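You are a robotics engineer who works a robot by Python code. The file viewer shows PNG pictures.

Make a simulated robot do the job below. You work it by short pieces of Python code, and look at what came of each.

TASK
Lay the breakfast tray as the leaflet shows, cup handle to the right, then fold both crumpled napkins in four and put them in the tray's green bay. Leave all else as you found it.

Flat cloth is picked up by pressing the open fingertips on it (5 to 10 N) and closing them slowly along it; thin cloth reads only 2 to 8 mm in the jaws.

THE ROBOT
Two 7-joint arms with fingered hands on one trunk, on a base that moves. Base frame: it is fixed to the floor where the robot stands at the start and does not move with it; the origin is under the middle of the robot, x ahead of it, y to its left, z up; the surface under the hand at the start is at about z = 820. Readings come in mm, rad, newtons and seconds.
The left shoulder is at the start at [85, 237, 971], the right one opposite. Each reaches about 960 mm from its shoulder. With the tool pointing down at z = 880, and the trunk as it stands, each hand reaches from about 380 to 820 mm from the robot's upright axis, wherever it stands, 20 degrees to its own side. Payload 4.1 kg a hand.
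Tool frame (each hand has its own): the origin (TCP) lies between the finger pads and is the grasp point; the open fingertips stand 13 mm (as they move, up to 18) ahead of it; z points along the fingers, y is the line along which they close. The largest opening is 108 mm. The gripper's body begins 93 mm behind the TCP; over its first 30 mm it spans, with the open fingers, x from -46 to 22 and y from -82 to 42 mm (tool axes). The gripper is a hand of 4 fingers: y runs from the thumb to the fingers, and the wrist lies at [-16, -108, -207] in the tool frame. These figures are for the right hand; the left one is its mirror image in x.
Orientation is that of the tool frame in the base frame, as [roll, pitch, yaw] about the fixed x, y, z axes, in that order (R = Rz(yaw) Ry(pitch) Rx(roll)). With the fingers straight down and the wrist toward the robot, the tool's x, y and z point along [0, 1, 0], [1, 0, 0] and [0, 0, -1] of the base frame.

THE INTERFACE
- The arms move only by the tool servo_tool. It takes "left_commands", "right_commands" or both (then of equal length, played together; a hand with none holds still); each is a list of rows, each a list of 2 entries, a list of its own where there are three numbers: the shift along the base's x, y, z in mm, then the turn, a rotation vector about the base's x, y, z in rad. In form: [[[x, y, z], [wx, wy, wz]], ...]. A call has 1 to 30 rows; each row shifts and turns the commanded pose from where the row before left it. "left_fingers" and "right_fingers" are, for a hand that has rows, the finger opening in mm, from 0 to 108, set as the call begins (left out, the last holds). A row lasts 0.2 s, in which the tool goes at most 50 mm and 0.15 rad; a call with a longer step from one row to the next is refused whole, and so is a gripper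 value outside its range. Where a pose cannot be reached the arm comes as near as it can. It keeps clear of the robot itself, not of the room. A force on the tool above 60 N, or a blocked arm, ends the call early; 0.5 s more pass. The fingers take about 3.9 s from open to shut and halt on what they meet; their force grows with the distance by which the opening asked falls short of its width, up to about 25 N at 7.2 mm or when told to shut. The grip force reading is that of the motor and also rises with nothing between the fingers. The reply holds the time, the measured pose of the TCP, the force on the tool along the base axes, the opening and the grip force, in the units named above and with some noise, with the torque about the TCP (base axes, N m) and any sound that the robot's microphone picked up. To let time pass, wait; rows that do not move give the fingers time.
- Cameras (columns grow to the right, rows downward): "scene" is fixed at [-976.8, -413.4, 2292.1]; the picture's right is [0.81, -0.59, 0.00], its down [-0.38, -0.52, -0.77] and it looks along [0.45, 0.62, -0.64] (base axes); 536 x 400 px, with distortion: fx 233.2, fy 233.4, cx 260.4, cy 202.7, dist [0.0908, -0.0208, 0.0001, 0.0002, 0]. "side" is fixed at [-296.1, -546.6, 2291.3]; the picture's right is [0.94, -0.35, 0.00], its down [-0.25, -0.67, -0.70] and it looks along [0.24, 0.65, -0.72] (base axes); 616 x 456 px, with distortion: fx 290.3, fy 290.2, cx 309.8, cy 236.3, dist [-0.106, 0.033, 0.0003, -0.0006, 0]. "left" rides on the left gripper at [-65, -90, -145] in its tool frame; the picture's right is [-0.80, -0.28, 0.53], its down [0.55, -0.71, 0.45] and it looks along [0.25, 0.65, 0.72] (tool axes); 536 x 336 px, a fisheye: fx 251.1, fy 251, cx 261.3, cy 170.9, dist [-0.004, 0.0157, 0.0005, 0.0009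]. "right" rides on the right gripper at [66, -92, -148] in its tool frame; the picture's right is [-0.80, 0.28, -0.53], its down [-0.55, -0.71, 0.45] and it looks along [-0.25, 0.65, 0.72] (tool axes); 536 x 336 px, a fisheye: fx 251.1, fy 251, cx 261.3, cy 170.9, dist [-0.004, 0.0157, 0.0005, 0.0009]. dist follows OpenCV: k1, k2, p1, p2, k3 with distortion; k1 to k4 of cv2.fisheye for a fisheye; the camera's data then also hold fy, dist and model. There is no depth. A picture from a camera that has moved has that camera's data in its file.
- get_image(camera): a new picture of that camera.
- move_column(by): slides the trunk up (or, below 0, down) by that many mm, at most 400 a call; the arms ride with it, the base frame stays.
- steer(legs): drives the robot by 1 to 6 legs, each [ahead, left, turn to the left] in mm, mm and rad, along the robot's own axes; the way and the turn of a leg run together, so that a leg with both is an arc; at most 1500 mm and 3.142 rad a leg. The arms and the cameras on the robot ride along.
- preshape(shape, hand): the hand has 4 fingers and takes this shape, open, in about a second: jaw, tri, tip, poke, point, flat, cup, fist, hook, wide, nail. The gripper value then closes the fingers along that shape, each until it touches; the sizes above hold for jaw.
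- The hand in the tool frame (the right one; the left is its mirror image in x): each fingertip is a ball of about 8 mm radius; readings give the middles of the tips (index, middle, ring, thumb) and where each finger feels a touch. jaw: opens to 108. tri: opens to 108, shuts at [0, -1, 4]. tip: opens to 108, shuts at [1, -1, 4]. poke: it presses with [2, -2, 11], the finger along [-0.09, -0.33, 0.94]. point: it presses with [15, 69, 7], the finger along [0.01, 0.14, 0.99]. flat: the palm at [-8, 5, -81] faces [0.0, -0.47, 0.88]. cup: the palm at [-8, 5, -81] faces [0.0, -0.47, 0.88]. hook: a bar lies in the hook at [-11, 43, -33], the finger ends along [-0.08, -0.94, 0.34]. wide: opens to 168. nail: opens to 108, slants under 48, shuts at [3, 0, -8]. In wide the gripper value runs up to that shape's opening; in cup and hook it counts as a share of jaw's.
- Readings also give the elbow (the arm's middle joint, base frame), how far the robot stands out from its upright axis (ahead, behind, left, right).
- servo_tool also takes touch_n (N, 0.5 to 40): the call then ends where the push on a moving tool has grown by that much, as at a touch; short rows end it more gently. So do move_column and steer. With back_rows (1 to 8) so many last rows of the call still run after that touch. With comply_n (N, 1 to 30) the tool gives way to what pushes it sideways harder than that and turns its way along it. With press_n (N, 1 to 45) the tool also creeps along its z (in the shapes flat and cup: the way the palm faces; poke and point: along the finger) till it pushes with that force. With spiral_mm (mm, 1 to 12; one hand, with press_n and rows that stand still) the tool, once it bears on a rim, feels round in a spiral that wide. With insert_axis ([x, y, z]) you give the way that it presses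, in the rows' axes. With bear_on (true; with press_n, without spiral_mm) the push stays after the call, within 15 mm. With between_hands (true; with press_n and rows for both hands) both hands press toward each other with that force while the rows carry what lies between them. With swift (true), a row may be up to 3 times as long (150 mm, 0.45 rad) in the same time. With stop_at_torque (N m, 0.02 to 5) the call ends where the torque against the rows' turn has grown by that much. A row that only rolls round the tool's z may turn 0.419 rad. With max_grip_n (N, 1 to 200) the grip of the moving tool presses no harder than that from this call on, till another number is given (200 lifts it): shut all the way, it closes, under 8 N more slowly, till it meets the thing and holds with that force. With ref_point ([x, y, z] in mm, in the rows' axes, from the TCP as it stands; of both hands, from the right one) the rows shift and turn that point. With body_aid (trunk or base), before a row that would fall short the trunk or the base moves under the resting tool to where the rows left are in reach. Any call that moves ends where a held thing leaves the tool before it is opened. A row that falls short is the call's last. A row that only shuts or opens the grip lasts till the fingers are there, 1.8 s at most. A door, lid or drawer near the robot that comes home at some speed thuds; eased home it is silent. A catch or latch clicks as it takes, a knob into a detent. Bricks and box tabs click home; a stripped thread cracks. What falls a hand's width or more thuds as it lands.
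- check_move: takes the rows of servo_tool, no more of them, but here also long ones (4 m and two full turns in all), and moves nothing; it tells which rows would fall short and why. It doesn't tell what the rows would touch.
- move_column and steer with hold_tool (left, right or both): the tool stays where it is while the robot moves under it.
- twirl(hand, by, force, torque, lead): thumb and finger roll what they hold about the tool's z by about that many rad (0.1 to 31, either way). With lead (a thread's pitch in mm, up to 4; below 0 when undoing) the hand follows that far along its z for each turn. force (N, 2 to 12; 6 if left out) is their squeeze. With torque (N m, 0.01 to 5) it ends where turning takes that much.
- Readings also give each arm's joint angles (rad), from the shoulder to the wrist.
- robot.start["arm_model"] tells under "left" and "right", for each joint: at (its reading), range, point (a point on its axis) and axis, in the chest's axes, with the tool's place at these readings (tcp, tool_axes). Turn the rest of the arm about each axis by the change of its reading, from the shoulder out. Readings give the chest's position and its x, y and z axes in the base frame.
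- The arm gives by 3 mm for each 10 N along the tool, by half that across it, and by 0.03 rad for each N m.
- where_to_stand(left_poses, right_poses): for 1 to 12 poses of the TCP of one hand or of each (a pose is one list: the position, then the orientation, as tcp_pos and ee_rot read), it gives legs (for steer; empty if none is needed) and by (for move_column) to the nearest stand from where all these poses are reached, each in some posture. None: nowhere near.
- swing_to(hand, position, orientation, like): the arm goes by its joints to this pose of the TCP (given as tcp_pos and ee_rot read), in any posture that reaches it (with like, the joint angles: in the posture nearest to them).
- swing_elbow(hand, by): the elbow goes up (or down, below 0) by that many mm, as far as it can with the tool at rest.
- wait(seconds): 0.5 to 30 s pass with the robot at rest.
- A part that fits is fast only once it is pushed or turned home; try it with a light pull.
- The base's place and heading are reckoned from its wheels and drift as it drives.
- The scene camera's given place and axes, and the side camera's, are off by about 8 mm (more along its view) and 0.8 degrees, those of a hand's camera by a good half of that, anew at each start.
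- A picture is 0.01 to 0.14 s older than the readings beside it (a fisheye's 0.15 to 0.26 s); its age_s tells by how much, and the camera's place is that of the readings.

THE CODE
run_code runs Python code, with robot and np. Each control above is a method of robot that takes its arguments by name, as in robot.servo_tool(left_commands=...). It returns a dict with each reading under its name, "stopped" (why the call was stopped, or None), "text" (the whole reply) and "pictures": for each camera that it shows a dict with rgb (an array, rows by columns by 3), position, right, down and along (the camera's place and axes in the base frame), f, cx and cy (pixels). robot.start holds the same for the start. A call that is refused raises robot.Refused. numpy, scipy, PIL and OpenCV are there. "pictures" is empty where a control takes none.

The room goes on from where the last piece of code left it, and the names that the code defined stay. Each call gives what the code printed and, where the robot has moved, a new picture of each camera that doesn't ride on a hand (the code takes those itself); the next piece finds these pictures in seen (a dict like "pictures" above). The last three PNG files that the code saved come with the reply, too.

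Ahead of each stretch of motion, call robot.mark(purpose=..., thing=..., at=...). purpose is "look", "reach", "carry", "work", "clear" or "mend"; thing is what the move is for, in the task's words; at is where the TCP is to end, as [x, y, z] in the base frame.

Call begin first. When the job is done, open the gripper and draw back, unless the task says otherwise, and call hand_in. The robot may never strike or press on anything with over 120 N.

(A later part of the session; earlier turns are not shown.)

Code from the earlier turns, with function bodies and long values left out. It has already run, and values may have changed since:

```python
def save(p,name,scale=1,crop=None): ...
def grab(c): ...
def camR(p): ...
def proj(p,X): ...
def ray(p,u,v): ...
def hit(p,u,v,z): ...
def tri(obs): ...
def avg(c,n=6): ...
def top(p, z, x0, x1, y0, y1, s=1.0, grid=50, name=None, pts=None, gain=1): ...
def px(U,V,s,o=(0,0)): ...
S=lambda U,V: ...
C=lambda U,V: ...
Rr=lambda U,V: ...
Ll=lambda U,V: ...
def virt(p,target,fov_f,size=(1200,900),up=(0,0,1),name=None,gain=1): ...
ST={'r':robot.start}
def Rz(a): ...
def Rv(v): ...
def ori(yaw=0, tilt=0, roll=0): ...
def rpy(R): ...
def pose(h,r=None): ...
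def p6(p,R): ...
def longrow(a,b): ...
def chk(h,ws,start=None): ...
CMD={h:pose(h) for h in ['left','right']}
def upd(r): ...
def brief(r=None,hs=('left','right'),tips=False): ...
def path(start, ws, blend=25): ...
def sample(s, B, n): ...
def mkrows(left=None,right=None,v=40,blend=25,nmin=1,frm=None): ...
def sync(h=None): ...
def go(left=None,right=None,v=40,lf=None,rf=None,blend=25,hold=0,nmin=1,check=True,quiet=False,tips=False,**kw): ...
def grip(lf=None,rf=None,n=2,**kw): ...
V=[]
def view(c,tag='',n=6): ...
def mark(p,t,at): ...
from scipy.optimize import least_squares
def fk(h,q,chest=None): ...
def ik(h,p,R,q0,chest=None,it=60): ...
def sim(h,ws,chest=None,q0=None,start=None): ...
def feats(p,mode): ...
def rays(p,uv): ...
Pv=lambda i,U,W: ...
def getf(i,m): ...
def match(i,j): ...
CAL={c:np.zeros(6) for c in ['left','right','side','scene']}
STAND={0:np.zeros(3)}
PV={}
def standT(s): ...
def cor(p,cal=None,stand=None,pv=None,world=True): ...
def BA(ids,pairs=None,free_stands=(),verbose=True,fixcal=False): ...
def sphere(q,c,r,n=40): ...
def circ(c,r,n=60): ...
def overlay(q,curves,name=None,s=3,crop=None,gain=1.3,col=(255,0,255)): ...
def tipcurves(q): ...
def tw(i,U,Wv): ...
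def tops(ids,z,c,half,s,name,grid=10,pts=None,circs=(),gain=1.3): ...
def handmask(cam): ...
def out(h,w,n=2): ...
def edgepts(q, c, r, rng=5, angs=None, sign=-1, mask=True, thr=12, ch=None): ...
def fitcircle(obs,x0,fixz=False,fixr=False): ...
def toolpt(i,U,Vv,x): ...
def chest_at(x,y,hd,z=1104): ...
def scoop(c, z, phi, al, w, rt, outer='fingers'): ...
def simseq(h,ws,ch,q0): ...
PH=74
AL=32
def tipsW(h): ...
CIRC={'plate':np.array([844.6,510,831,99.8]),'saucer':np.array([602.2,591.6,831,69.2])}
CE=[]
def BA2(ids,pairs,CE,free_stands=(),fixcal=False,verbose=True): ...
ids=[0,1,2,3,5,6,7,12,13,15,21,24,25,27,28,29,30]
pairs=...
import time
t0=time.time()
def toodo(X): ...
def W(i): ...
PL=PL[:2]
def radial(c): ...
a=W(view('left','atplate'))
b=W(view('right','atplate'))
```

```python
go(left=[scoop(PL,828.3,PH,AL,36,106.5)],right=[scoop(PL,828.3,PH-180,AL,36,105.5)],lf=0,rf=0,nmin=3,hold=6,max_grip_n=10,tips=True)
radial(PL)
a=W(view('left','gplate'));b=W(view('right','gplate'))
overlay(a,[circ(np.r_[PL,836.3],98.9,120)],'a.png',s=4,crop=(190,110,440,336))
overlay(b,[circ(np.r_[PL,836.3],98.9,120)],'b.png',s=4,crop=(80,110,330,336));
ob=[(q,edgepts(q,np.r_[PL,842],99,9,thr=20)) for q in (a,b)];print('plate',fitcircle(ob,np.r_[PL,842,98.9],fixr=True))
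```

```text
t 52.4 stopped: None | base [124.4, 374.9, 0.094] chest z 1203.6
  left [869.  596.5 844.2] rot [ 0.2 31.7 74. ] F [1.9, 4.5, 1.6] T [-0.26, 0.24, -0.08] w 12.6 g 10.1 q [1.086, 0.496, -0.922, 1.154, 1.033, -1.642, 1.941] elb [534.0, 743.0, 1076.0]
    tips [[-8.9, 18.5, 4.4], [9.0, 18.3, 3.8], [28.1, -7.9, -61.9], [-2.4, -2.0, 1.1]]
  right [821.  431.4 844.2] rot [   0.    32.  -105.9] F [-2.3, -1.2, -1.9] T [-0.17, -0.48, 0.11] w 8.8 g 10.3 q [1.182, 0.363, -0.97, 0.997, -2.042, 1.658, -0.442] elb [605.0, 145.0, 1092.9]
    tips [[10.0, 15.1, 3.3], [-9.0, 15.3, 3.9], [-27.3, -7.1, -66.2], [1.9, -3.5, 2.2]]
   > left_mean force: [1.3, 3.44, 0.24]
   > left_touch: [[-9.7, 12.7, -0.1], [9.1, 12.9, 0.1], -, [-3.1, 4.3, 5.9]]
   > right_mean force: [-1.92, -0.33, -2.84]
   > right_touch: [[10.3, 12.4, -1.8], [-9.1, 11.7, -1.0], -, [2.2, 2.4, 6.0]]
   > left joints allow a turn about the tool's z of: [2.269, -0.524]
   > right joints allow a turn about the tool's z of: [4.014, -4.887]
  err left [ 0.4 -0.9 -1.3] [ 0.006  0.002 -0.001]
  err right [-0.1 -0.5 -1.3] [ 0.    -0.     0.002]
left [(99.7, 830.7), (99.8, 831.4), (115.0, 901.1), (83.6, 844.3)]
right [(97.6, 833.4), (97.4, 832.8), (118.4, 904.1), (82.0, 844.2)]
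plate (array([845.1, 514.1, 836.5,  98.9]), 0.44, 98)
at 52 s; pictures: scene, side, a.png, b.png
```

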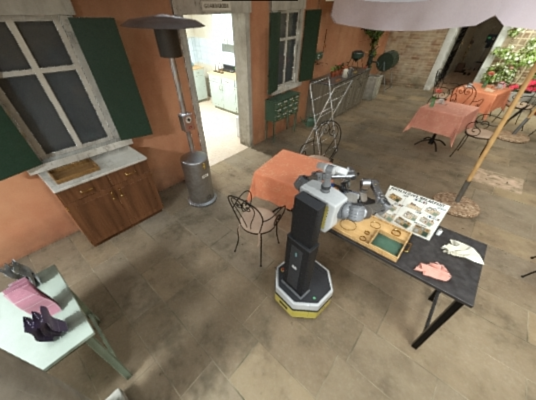

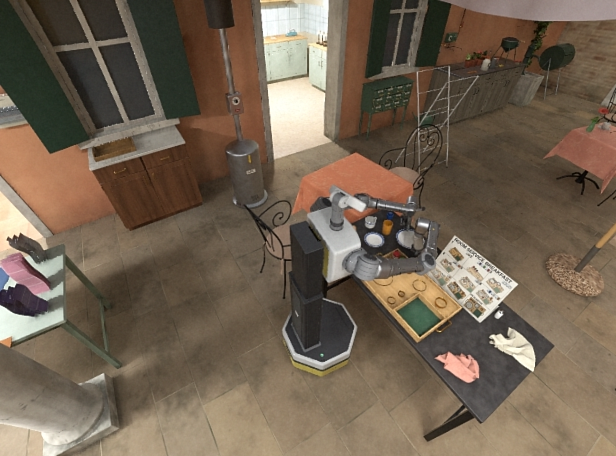

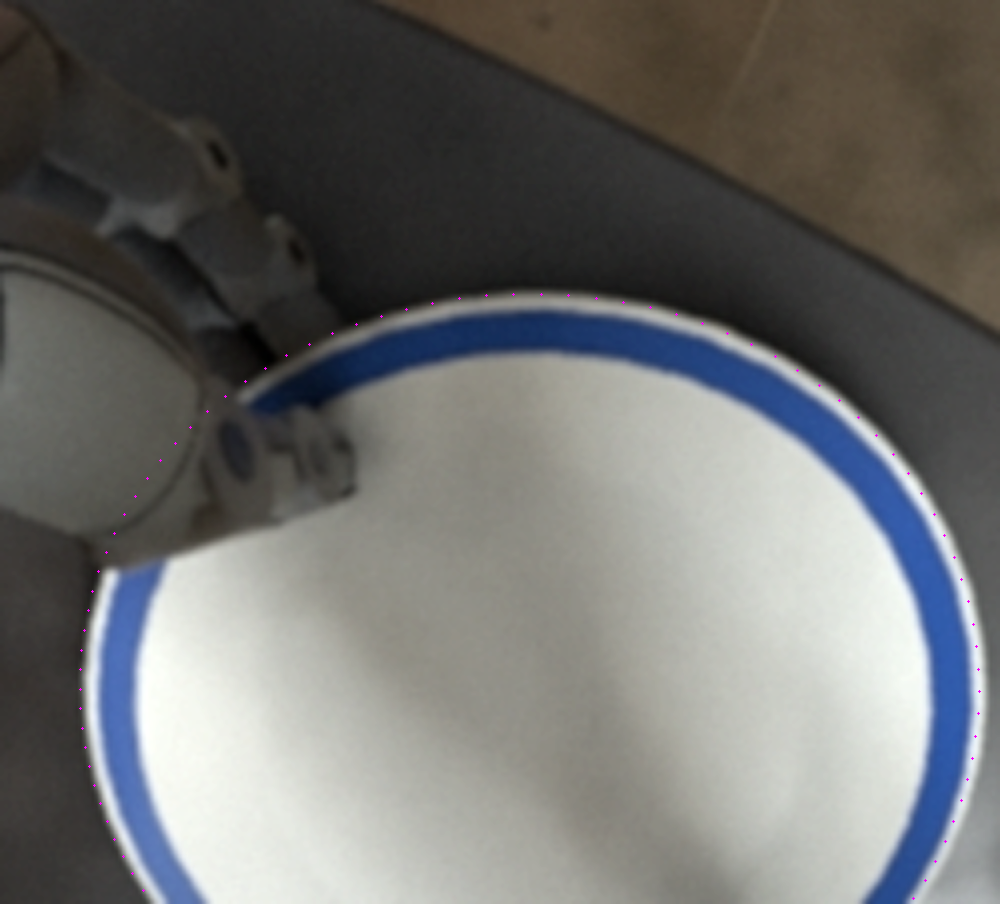

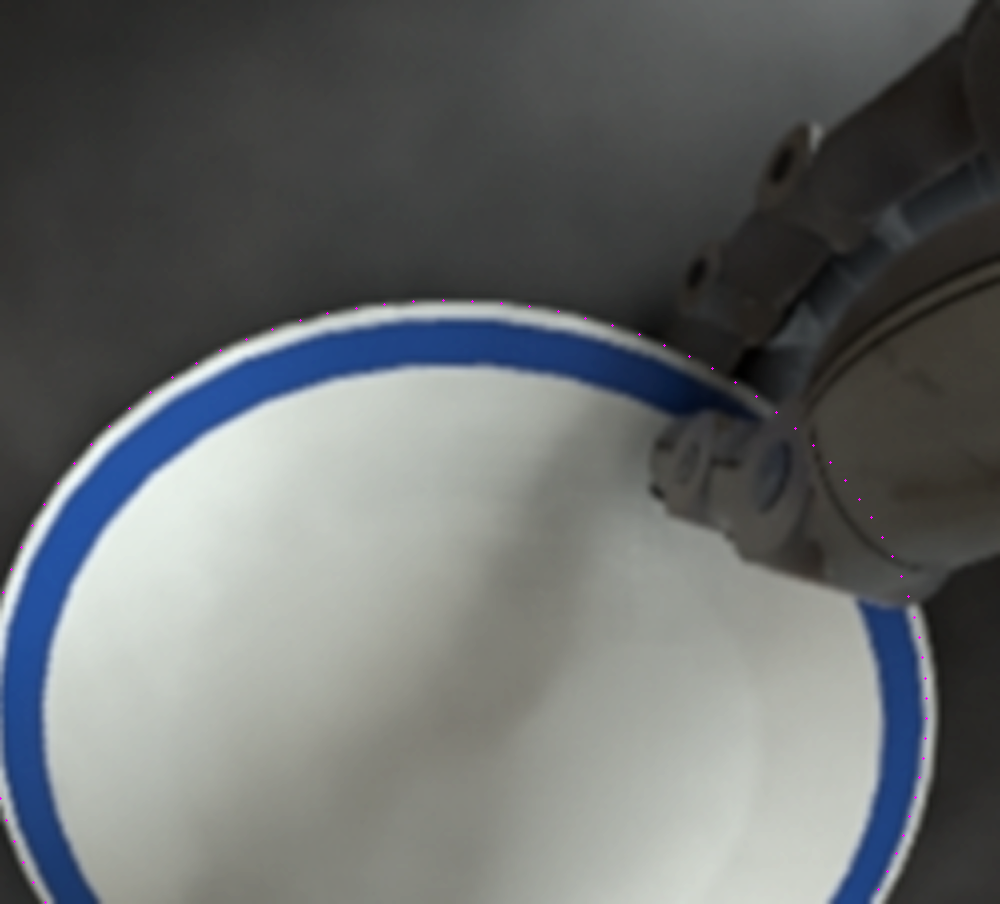

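```python
def rigid(c0,ws,v=35,blend=25,check=True,**kw):
    s,B=path((np.array(c0,float),np.eye(3)),ws,blend);n=int(np.ceil(s[-1]/v))+2;Q=sample(s,B,n)
    rows={};end={}
    for h in('left','right'):
        p,R=CMD[h];T=[(c+Rq@(p-c0),Rq@R) for c,Rq in Q];rows[h]=[longrow(T[i],T[i+1]) for i in range(n)];end[h]=T[-1]
    t=robot.check_move(left_commands=rows['left'],right_commands=rows['right'])['text']
    if 'short' in t: print('NOT MOVED',t);return
    r=upd(robot.servo_tool(left_commands=rows['left'],right_commands=rows['right'],**kw))
    if r['stopped']: sync()
    else: CMD.update(end)
    brief(r,tips=True)
mark('carry','plate',[500,297,846])
c0=np.r_[PL,836.5]
rigid(c0,[(c0+[0,0,80],np.eye(3))],v=15)
a=W(view('left','plateup'));b=W(view('right','plateup'))
ob=[(q,edgepts(q,np.r_[PL,917],99,9,thr=20)) for q in (a,b)];print('plate',fitcircle(ob,np.r_[PL,917,98.9],fixr=True))
overlay(a,[circ(np.r_[PL,917],98.9,120)],'a.png',s=2.5)
overlay(b,[circ(np.r_[PL,917],98.9,120)],'b.png',s=2.5);
```

```text
t 54.5 stopped: None | base [124.4, 374.9, 0.094] chest z 1203.9
  left [869.  596.3 924.5] rot [ 0.1 31.7 73.9] F [-0.2, 4.4, -1.0] T [-0.17, -0.08, -0.01] w 12.2 g 10.2 q [1.166, 0.553, -0.874, 1.248, 1.105, -1.77, 1.981] elb [542.0, 756.0, 1114.0]
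    tips [[-8.9, 17.1, 4.1], [9.9, 16.9, 2.8], [27.0, -4.0, -71.0], [-3.5, -0.9, 1.1]]
  right [821.2 431.4 924.8] rot [   0.    32.  -105.9] F [-1.0, -3.3, -3.9] T [0.26, -0.34, 0.15] w 8.5 g 9.8 q [1.262, 0.405, -0.911, 1.068, -1.993, 1.787, -0.408] elb [615.0, 139.0, 1130.0]
    tips [[10.0, 15.1, 3.3], [-9.0, 15.3, 3.9], [-27.0, -4.6, -71.3], [1.9, -3.5, 2.2]]
   > left_touch: [[-9.7, 13.1, -0.3], [9.7, 11.7, -0.7], -, [-1.7, 4.1, 4.9]]
   > right_touch: [[10.0, 11.7, -1.7], [-9.4, 11.2, 0.1], -, [1.9, 2.5, 6.1]]
   > left joints allow a turn about the tool's z of: [2.618, -0.524]
   > right joints allow a turn about the tool's z of: [4.014, -4.887]
plate (array([844.2, 513.7, 918.9,  98.9]), 0.53, 100)
at 54 s; pictures: scene, side, a.png, b.png
```

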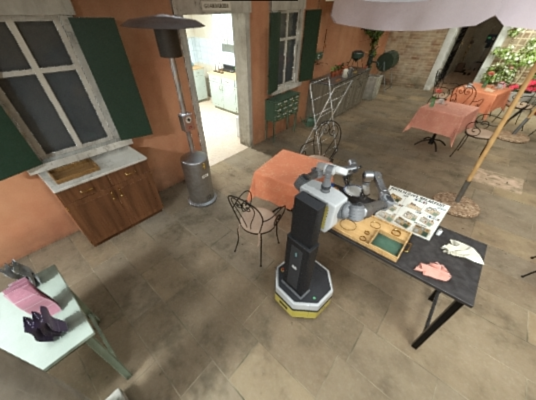

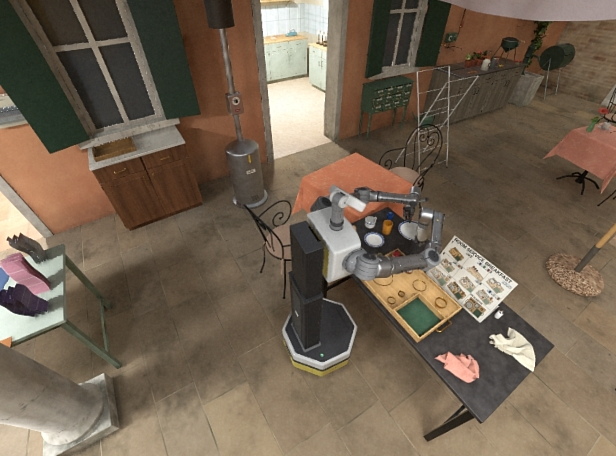

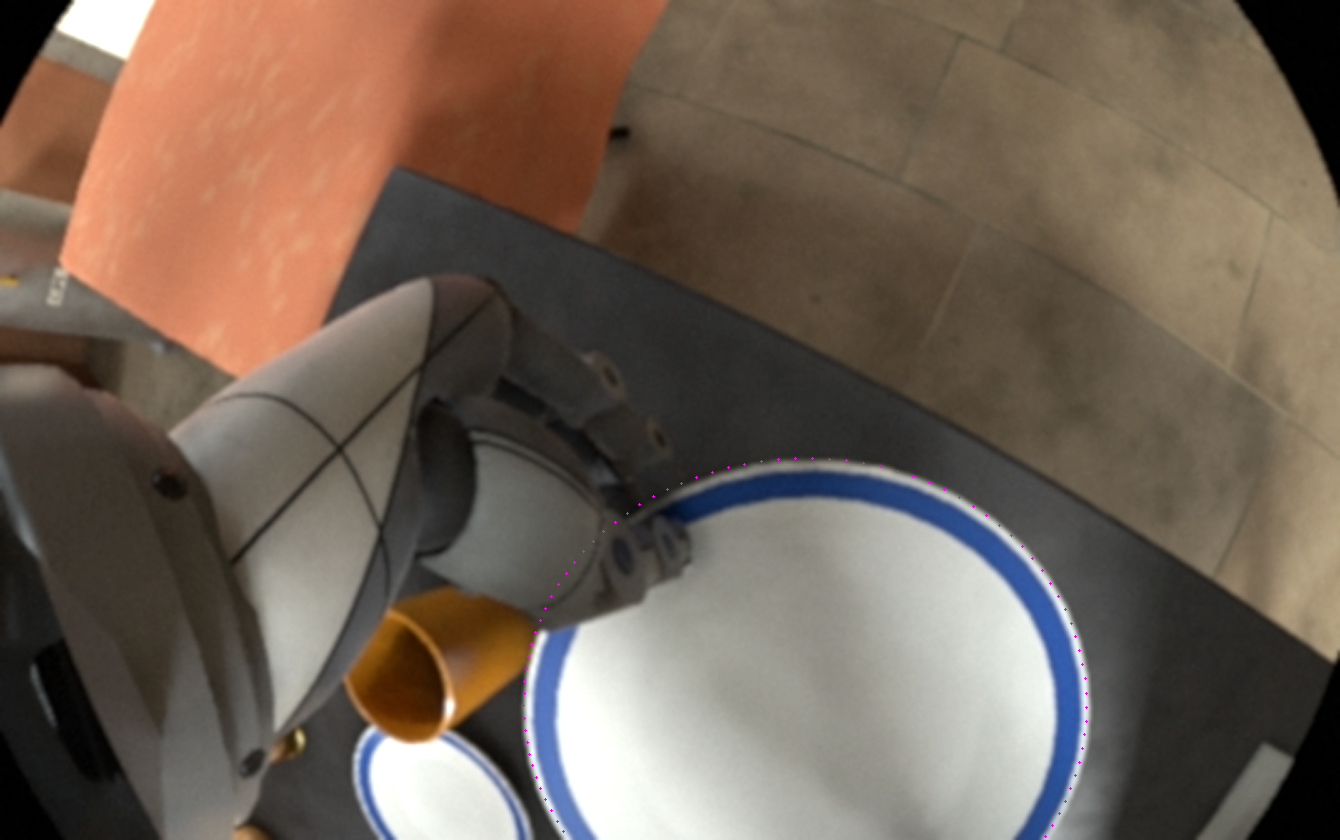

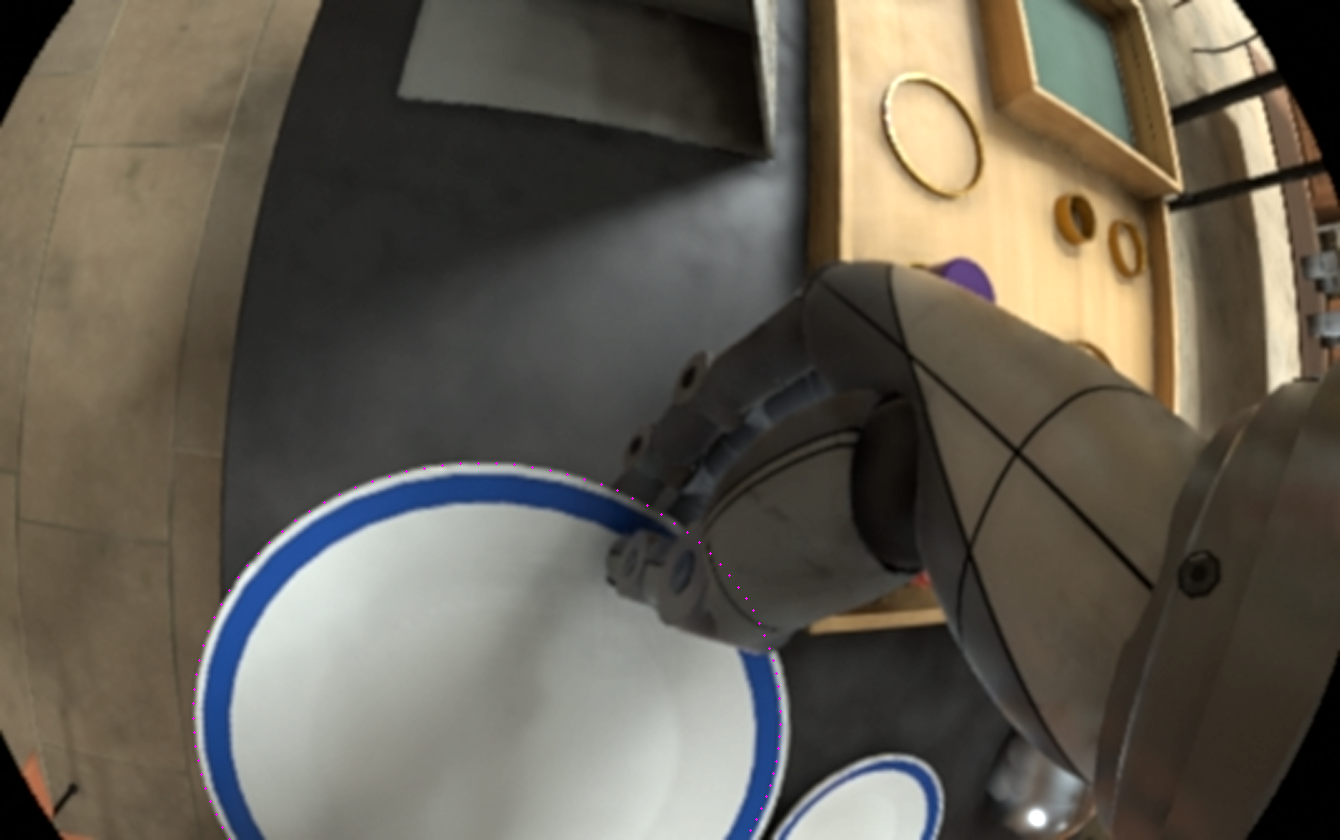

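```python
c0=np.r_[PL,916.5]
rigid(c0,[([785,440,916.5],Rz(np.radians(-7))),([612,333,916.5],Rz(np.radians(-21.6)))],v=22)
assert not ST['r']['stopped']
a=W(view('left','platemid'));b=W(view('right','platemid'))
ob=[(q,edgepts(q,[612,333,918],99,9,thr=15)) for q in (a,b)];print('plate',fitcircle(ob,[612,333,918,98.9],fixr=True))
overlay(a,[circ([612,333,918],98.9,120)],'a.png',s=2.5)
overlay(b,[circ([612,333,918],98.9,120)],'b.png',s=2.5);
```

```text
t 58.2 stopped: None | base [124.4, 374.9, 0.094] chest z 1204.1
  left [665.1 399.4 924.9] rot [-0.3 32.3 52.3] F [1.2, 5.0, -0.8] T [-0.32, -0.02, 0.05] w 11.8 g 9.9 q [1.218, 0.553, -1.162, 1.99, 1.29, -1.745, 2.433] elb [548.0, 749.0, 1125.0]
    tips [[-8.9, 17.1, 4.1], [9.1, 17.4, 3.4], [27.0, -4.0, -71.0], [-1.8, -0.3, 0.9]]
  right [559.2 263.6 924.5] rot [  -0.2   32.  -127.8] F [-1.0, 0.1, -3.3] T [-0.14, -0.29, 0.34] w 8.8 g 9.8 q [1.051, 0.958, -1.065, 2.22, -1.714, 1.714, 0.606] elb [546.0, -71.0, 1138.0]
    tips [[9.1, 15.8, 4.1], [-9.0, 15.3, 3.9], [-27.0, -4.6, -71.3], [2.2, -3.5, 0.9]]
   > left_touch: [[-9.2, 11.5, -0.1], [9.5, 11.8, 0.5], -, [-1.3, 4.0, 5.7]]
   > right_touch: [[8.9, 12.1, -1.4], [-8.7, 11.6, 0.6], -, [1.8, 1.5, 5.3]]
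   > left joints allow a turn about the tool's z of: [5.061, -1.571]
   > right joints allow a turn about the tool's z of: [2.793, -1.047]
plate (array([610.7, 331.7, 917.2,  98.9]), 0.57, 76)
at 58 s; pictures: scene, side, a.png, b.png
```

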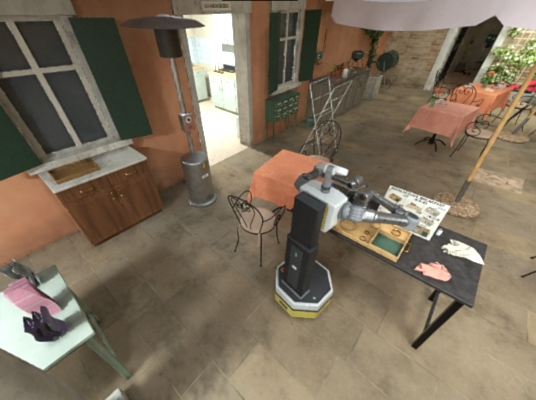

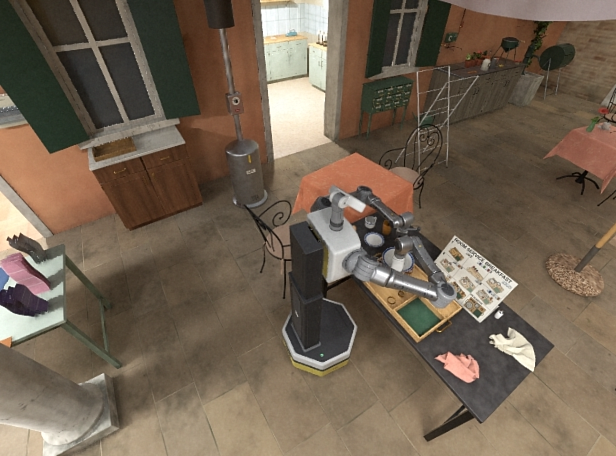

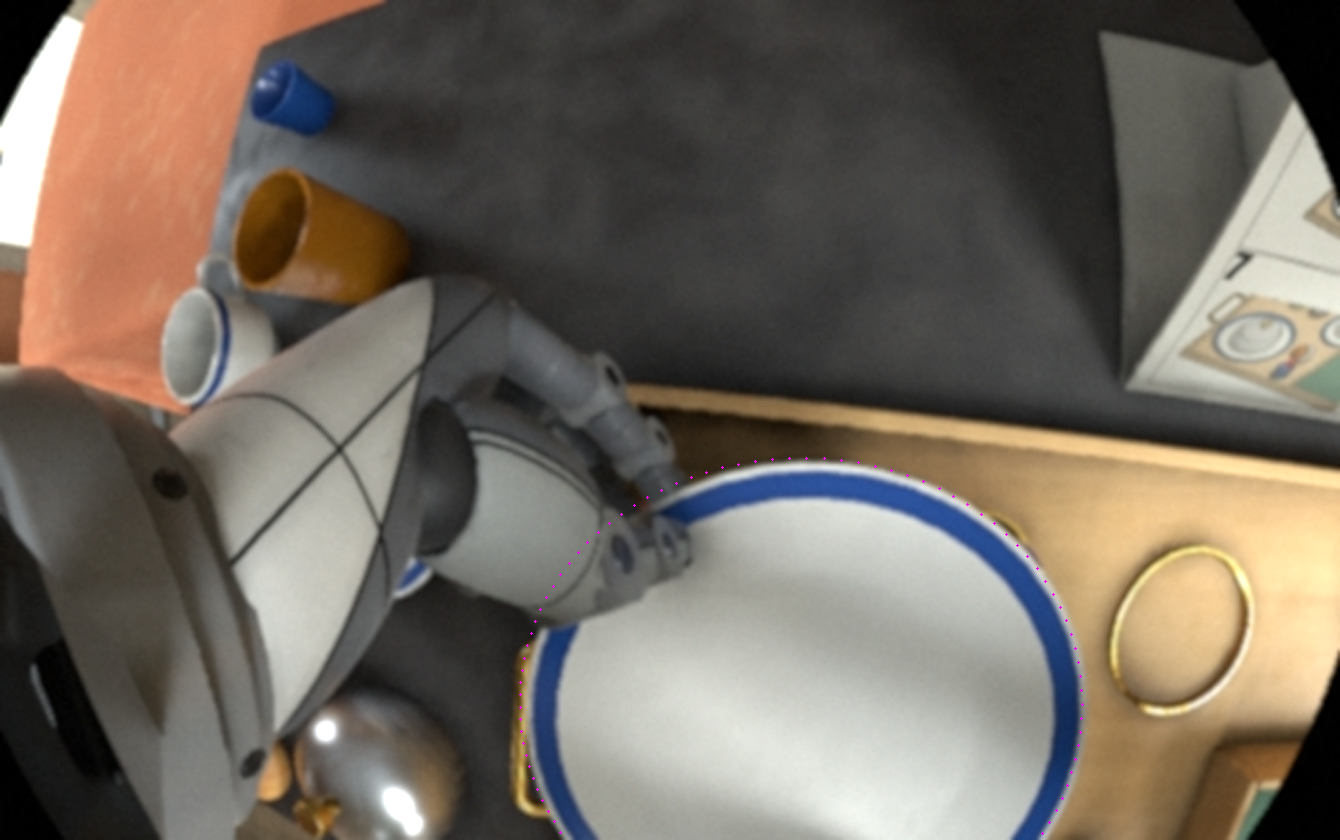

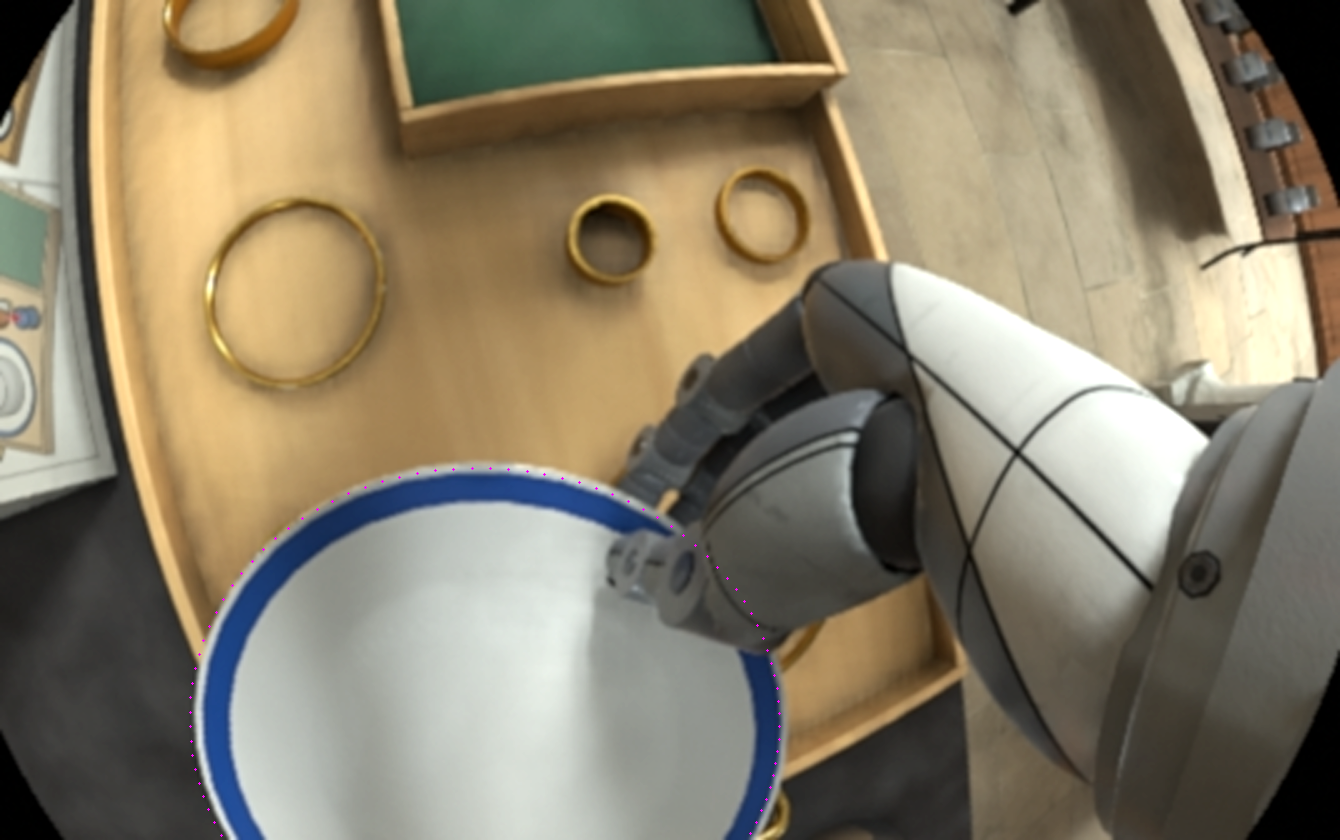

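```python
def leg_to(x,y,hd):
    b=ST['r']['robot x, y, heading'];d=np.array([x-b[0],y-b[1],0]);dt=hd-b[2]
    l=Rz(-(b[2]+dt/2))@d;k=(dt/2)/np.sin(dt/2) if abs(dt)>1e-4 else 1
    return [float(l[0]*k),float(l[1]*k),float(dt)]
print([(p['id'],p['cam'],p['tag']) for p in V[32:]])
tops([0,12,2,39],832,(500,297),100,3.5,'c.png',20,circs=[(501,297,66)])
upd(robot.steer(legs=[leg_to(13,301,0.174)]));sync();brief(tips=True)
STAND[2]=STAND[1].copy();ST['stand']=2
a=view('left','s2');b=view('right','s2')
save(a,'a.png',2.5);save(b,'b.png',2.5)
```

```text
[(32, 'left', 'atplate'), (33, 'right', 'atplate'), (34, 'left', 'gplate'), (35, 'right', 'gplate'), (36, 'left', 'plateup'), (37, 'right', 'plateup'), (38, 'left', 'platemid'), (39, 'right', 'platemid')]
t 60.1 stopped: None | base [18.2, 301.2, 0.174] chest z 1204.1
  left [548.4 369.8 924.6] rot [-0.  32.1 57. ] F [3.2, 4.5, 0.0] T [-0.38, 0.22, -0.03] w 11.7 g 10.1 q [1.222, 0.552, -1.164, 1.986, 1.292, -1.751, 2.435] elb [403.0, 708.0, 1126.0]
    tips [[-8.9, 17.1, 4.1], [9.1, 17.4, 3.4], [27.0, -4.0, -71.0], [-1.8, -0.3, 0.9]]
  right [454.4 225.6 924.6] rot [   0.    32.2 -123. ] F [-1.8, -2.0, -5.6] T [0.01, -0.47, 0.21] w 9.2 g 9.8 q [1.051, 0.958, -1.063, 2.222, -1.717, 1.714, 0.606] elb [467.0, -110.0, 1139.0]
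    tips [[9.1, 15.8, 4.1], [-9.0, 15.3, 3.9], [-27.0, -4.6, -71.3], [2.2, -3.5, 0.9]]
   > left_touch: [[-9.0, 13.1, -0.1], [8.9, 11.2, 0.2], -, [-2.0, 4.4, 4.8]]
   > right_touch: [[9.1, 12.4, -1.9], [-9.0, 11.3, 0.2], -, [2.0, 1.7, 5.3]]
at 60 s; pictures: scene, side, c.png, a.png, b.png
```

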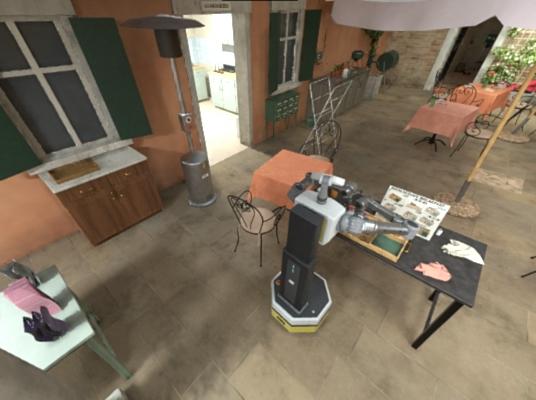

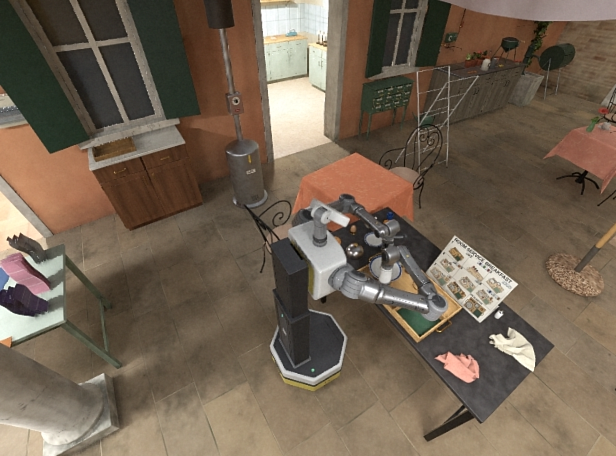

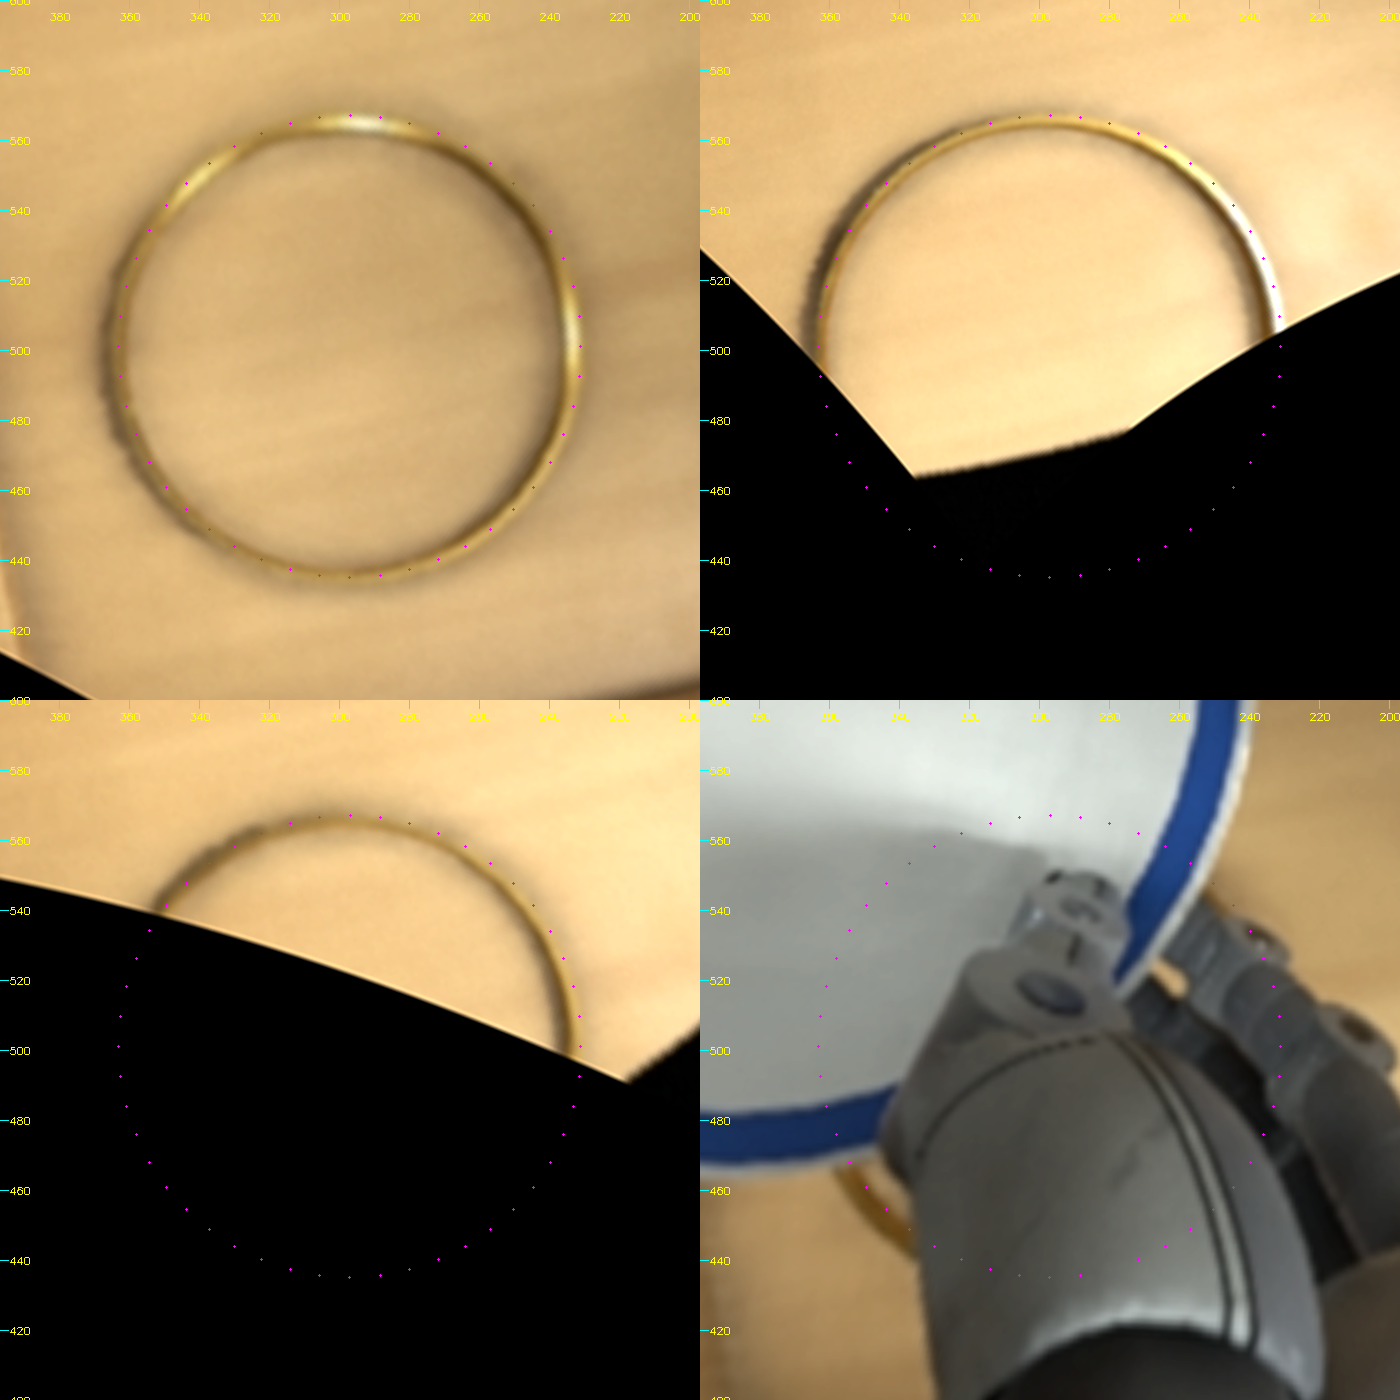

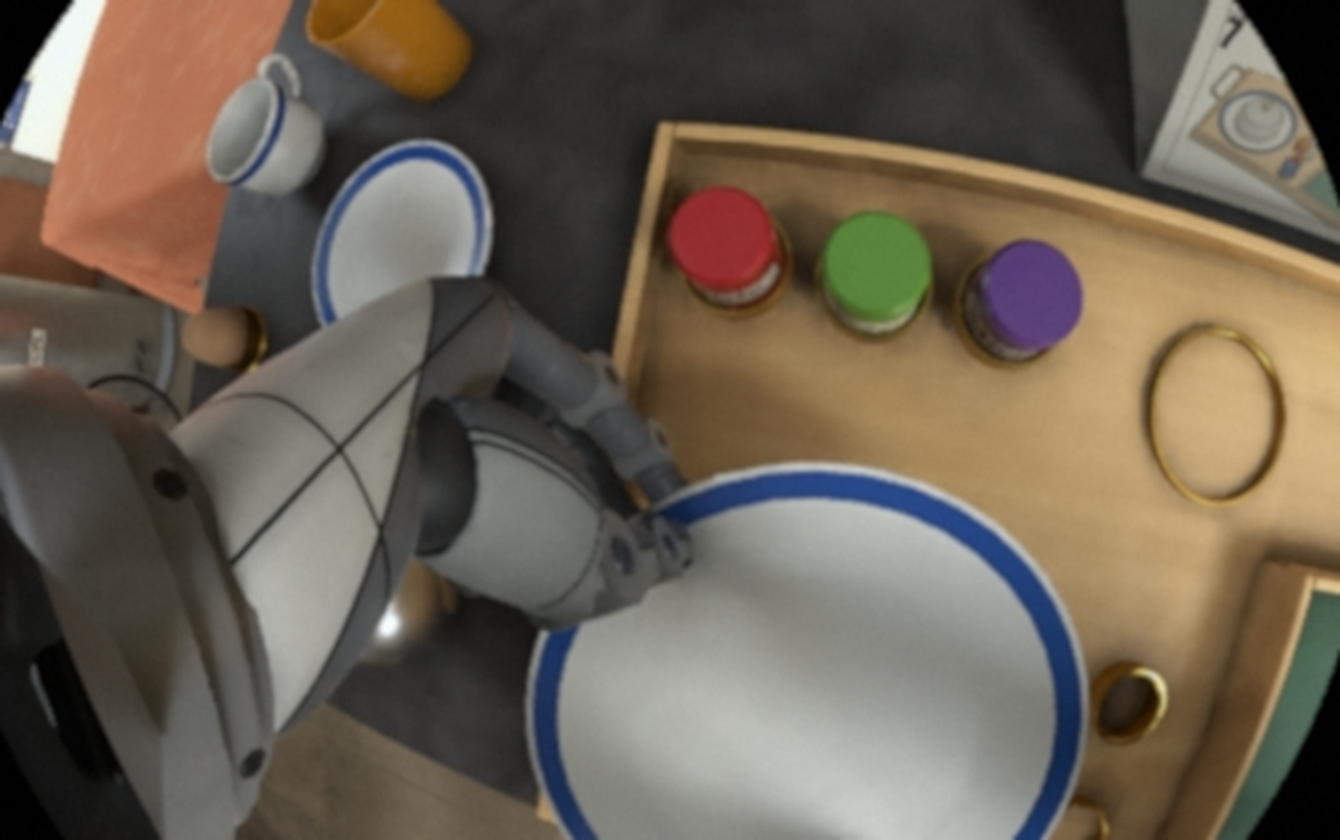

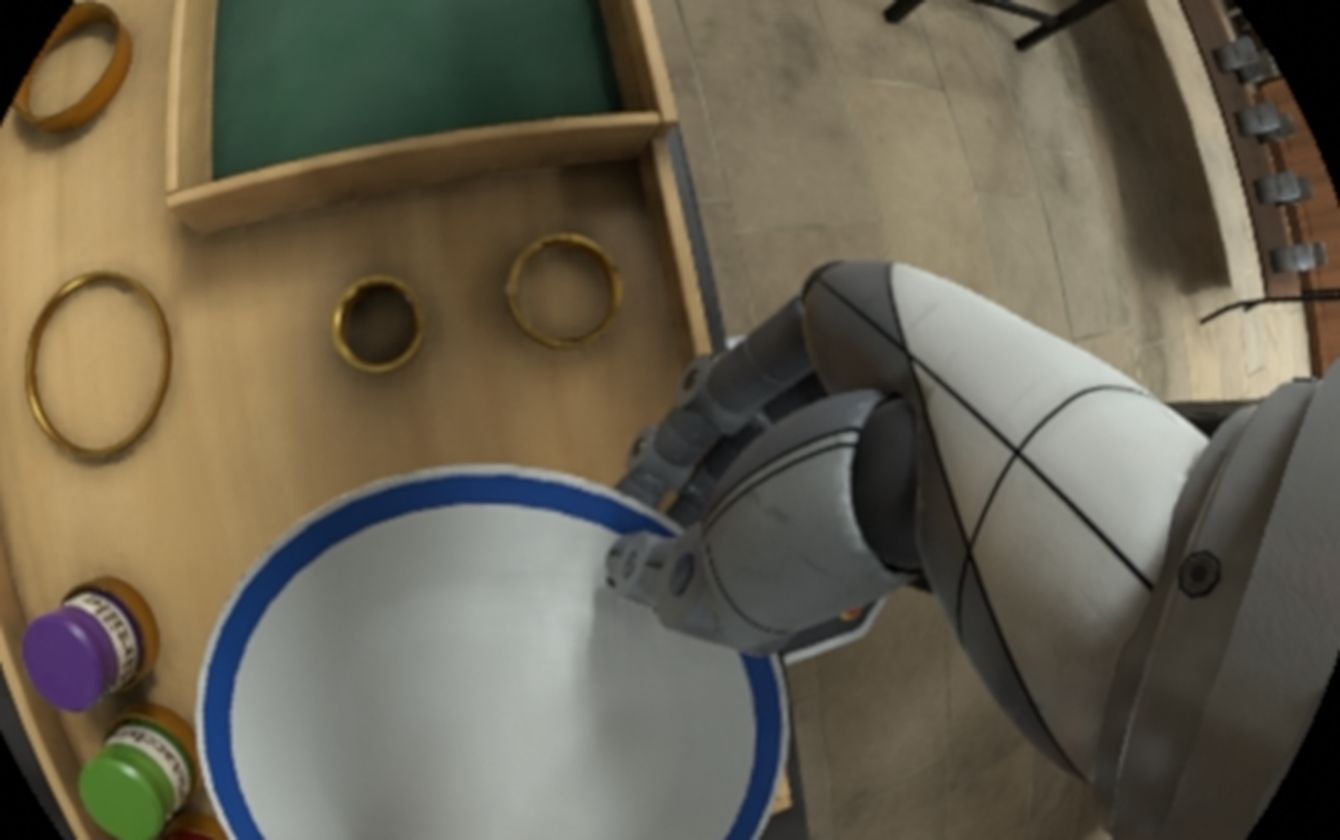

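```python
def ww(i,U,Vv): return (cor(V[i]),)+px(U,Vv,2.5)
LM={}
def deflm(n,obs):
    X,r=tri([ww(*o) for o in obs]);LM[n]=X;print(n,np.round(X,1),np.abs(r).max())
deflm('FL',[(0,632,432),(2,666,579),(5,577,790),(25,388,388),(28,426,261)])
deflm('BL',[(2,1003,336),(5,1042,481),(18,928,574),(30,828,118),(38,1124,387)])
deflm('sring',[(0,1029,212),(1,265,248),(2,1190,411),(21,993,377),(38,1182,630),(39,296,292)])
deflm('shring',[(0,1210,326),(1,114,415),(39,610,238)])
deflm('ering',[(1,40,570),(39,764,213)])
deflm('bay',[(0,1150,163),(1,288,320),(3,38,297),(21,1238,309),(39,400,121)])
def locate(s,obs):
    def res(x):
        return np.concatenate([proj(cor(V[i],stand=x*[1,1,.001]),LM[n])-px(U,Vv,2.5) for n,i,U,Vv in obs])
    so=least_squares(res,STAND[s]*[1,1,1000],loss='soft_l1');STAND[s]=so.x*[1,1,.001];print('stand',s,STAND[s].round(4),so.fun.round(1))
locate(2,[('FL',40,660,122),('BL',40,1141,174),('sring',40,1216,413),('shring',40,1136,698),('sring',41,99,363),('shring',41,377,324),('ering',41,565,289),('bay',41,167,205)])
R1,t1=standT(STAND[1]);LM['pring']=R1@np.array([500.5,297.7,832])+t1
print('plate ring now',toodo(LM['pring']),'saucer ring',toodo(LM['sring']),'saucer',toodo(CIRC['saucer'][:3]))
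a,b=W(40),W(41)
ob=[(q,edgepts(q,[501,297,918],99,7,thr=15)) for q in (a,b)];print('plate',fitcircle(ob,[501,297,918,98.9],fixr=True))
ob=[(q,edgepts(q,toodo(CIRC['saucer'][:3]),69,7,thr=15)) for q in (a,)];print('saucer',fitcircle(ob,[603,595,834.7,69.1],fixr=True,fixz=True))
tops([40,41],918,(501,297),115,3.2,'a.png',20,circs=[(500,297,98.9)])
tops([40,41,39,1],835,(580,140),160,2.3,'b.png',20,circs=[(*toodo(LM['sring'])[:2],41),(*toodo(LM['shring'])[:2],18),(*toodo(LM['ering'])[:2],23)])
```

```text
FL [702.3 452.4 850.5] 0.6
BL [776.7 227.3 822.8] 0.9
sring [678.9 156.6 831.3] 4.6
shring [540.  142.8 844.1] 1.5
ering [461.2 126.4 837.5] 1.3
bay [628.   96.9 867. ] 2.6
stand 2 [-3.8672e+00 -5.2111e+00 -2.9000e-03] [-0.8 -0.4 -0.2  0.7  0.4  1.9 -3.   5.1 -2.5  0.5 -1.5 -0.5 -0.3  0.5
 -0.6 -1.6]
plate ring now [501.01868727 298.82959255 832.        ] saucer ring [682.27914661 162.04621167 831.33066219] saucer [604.11182112 596.777824   834.74214717]
plate (array([500.6, 297.3, 918.5,  98.9]), 0.52, 90)
saucer (array([603.6, 594.3, 834.7,  69.1]), 0.31, 57)
at 60 s; pictures: a.png, b.png
```

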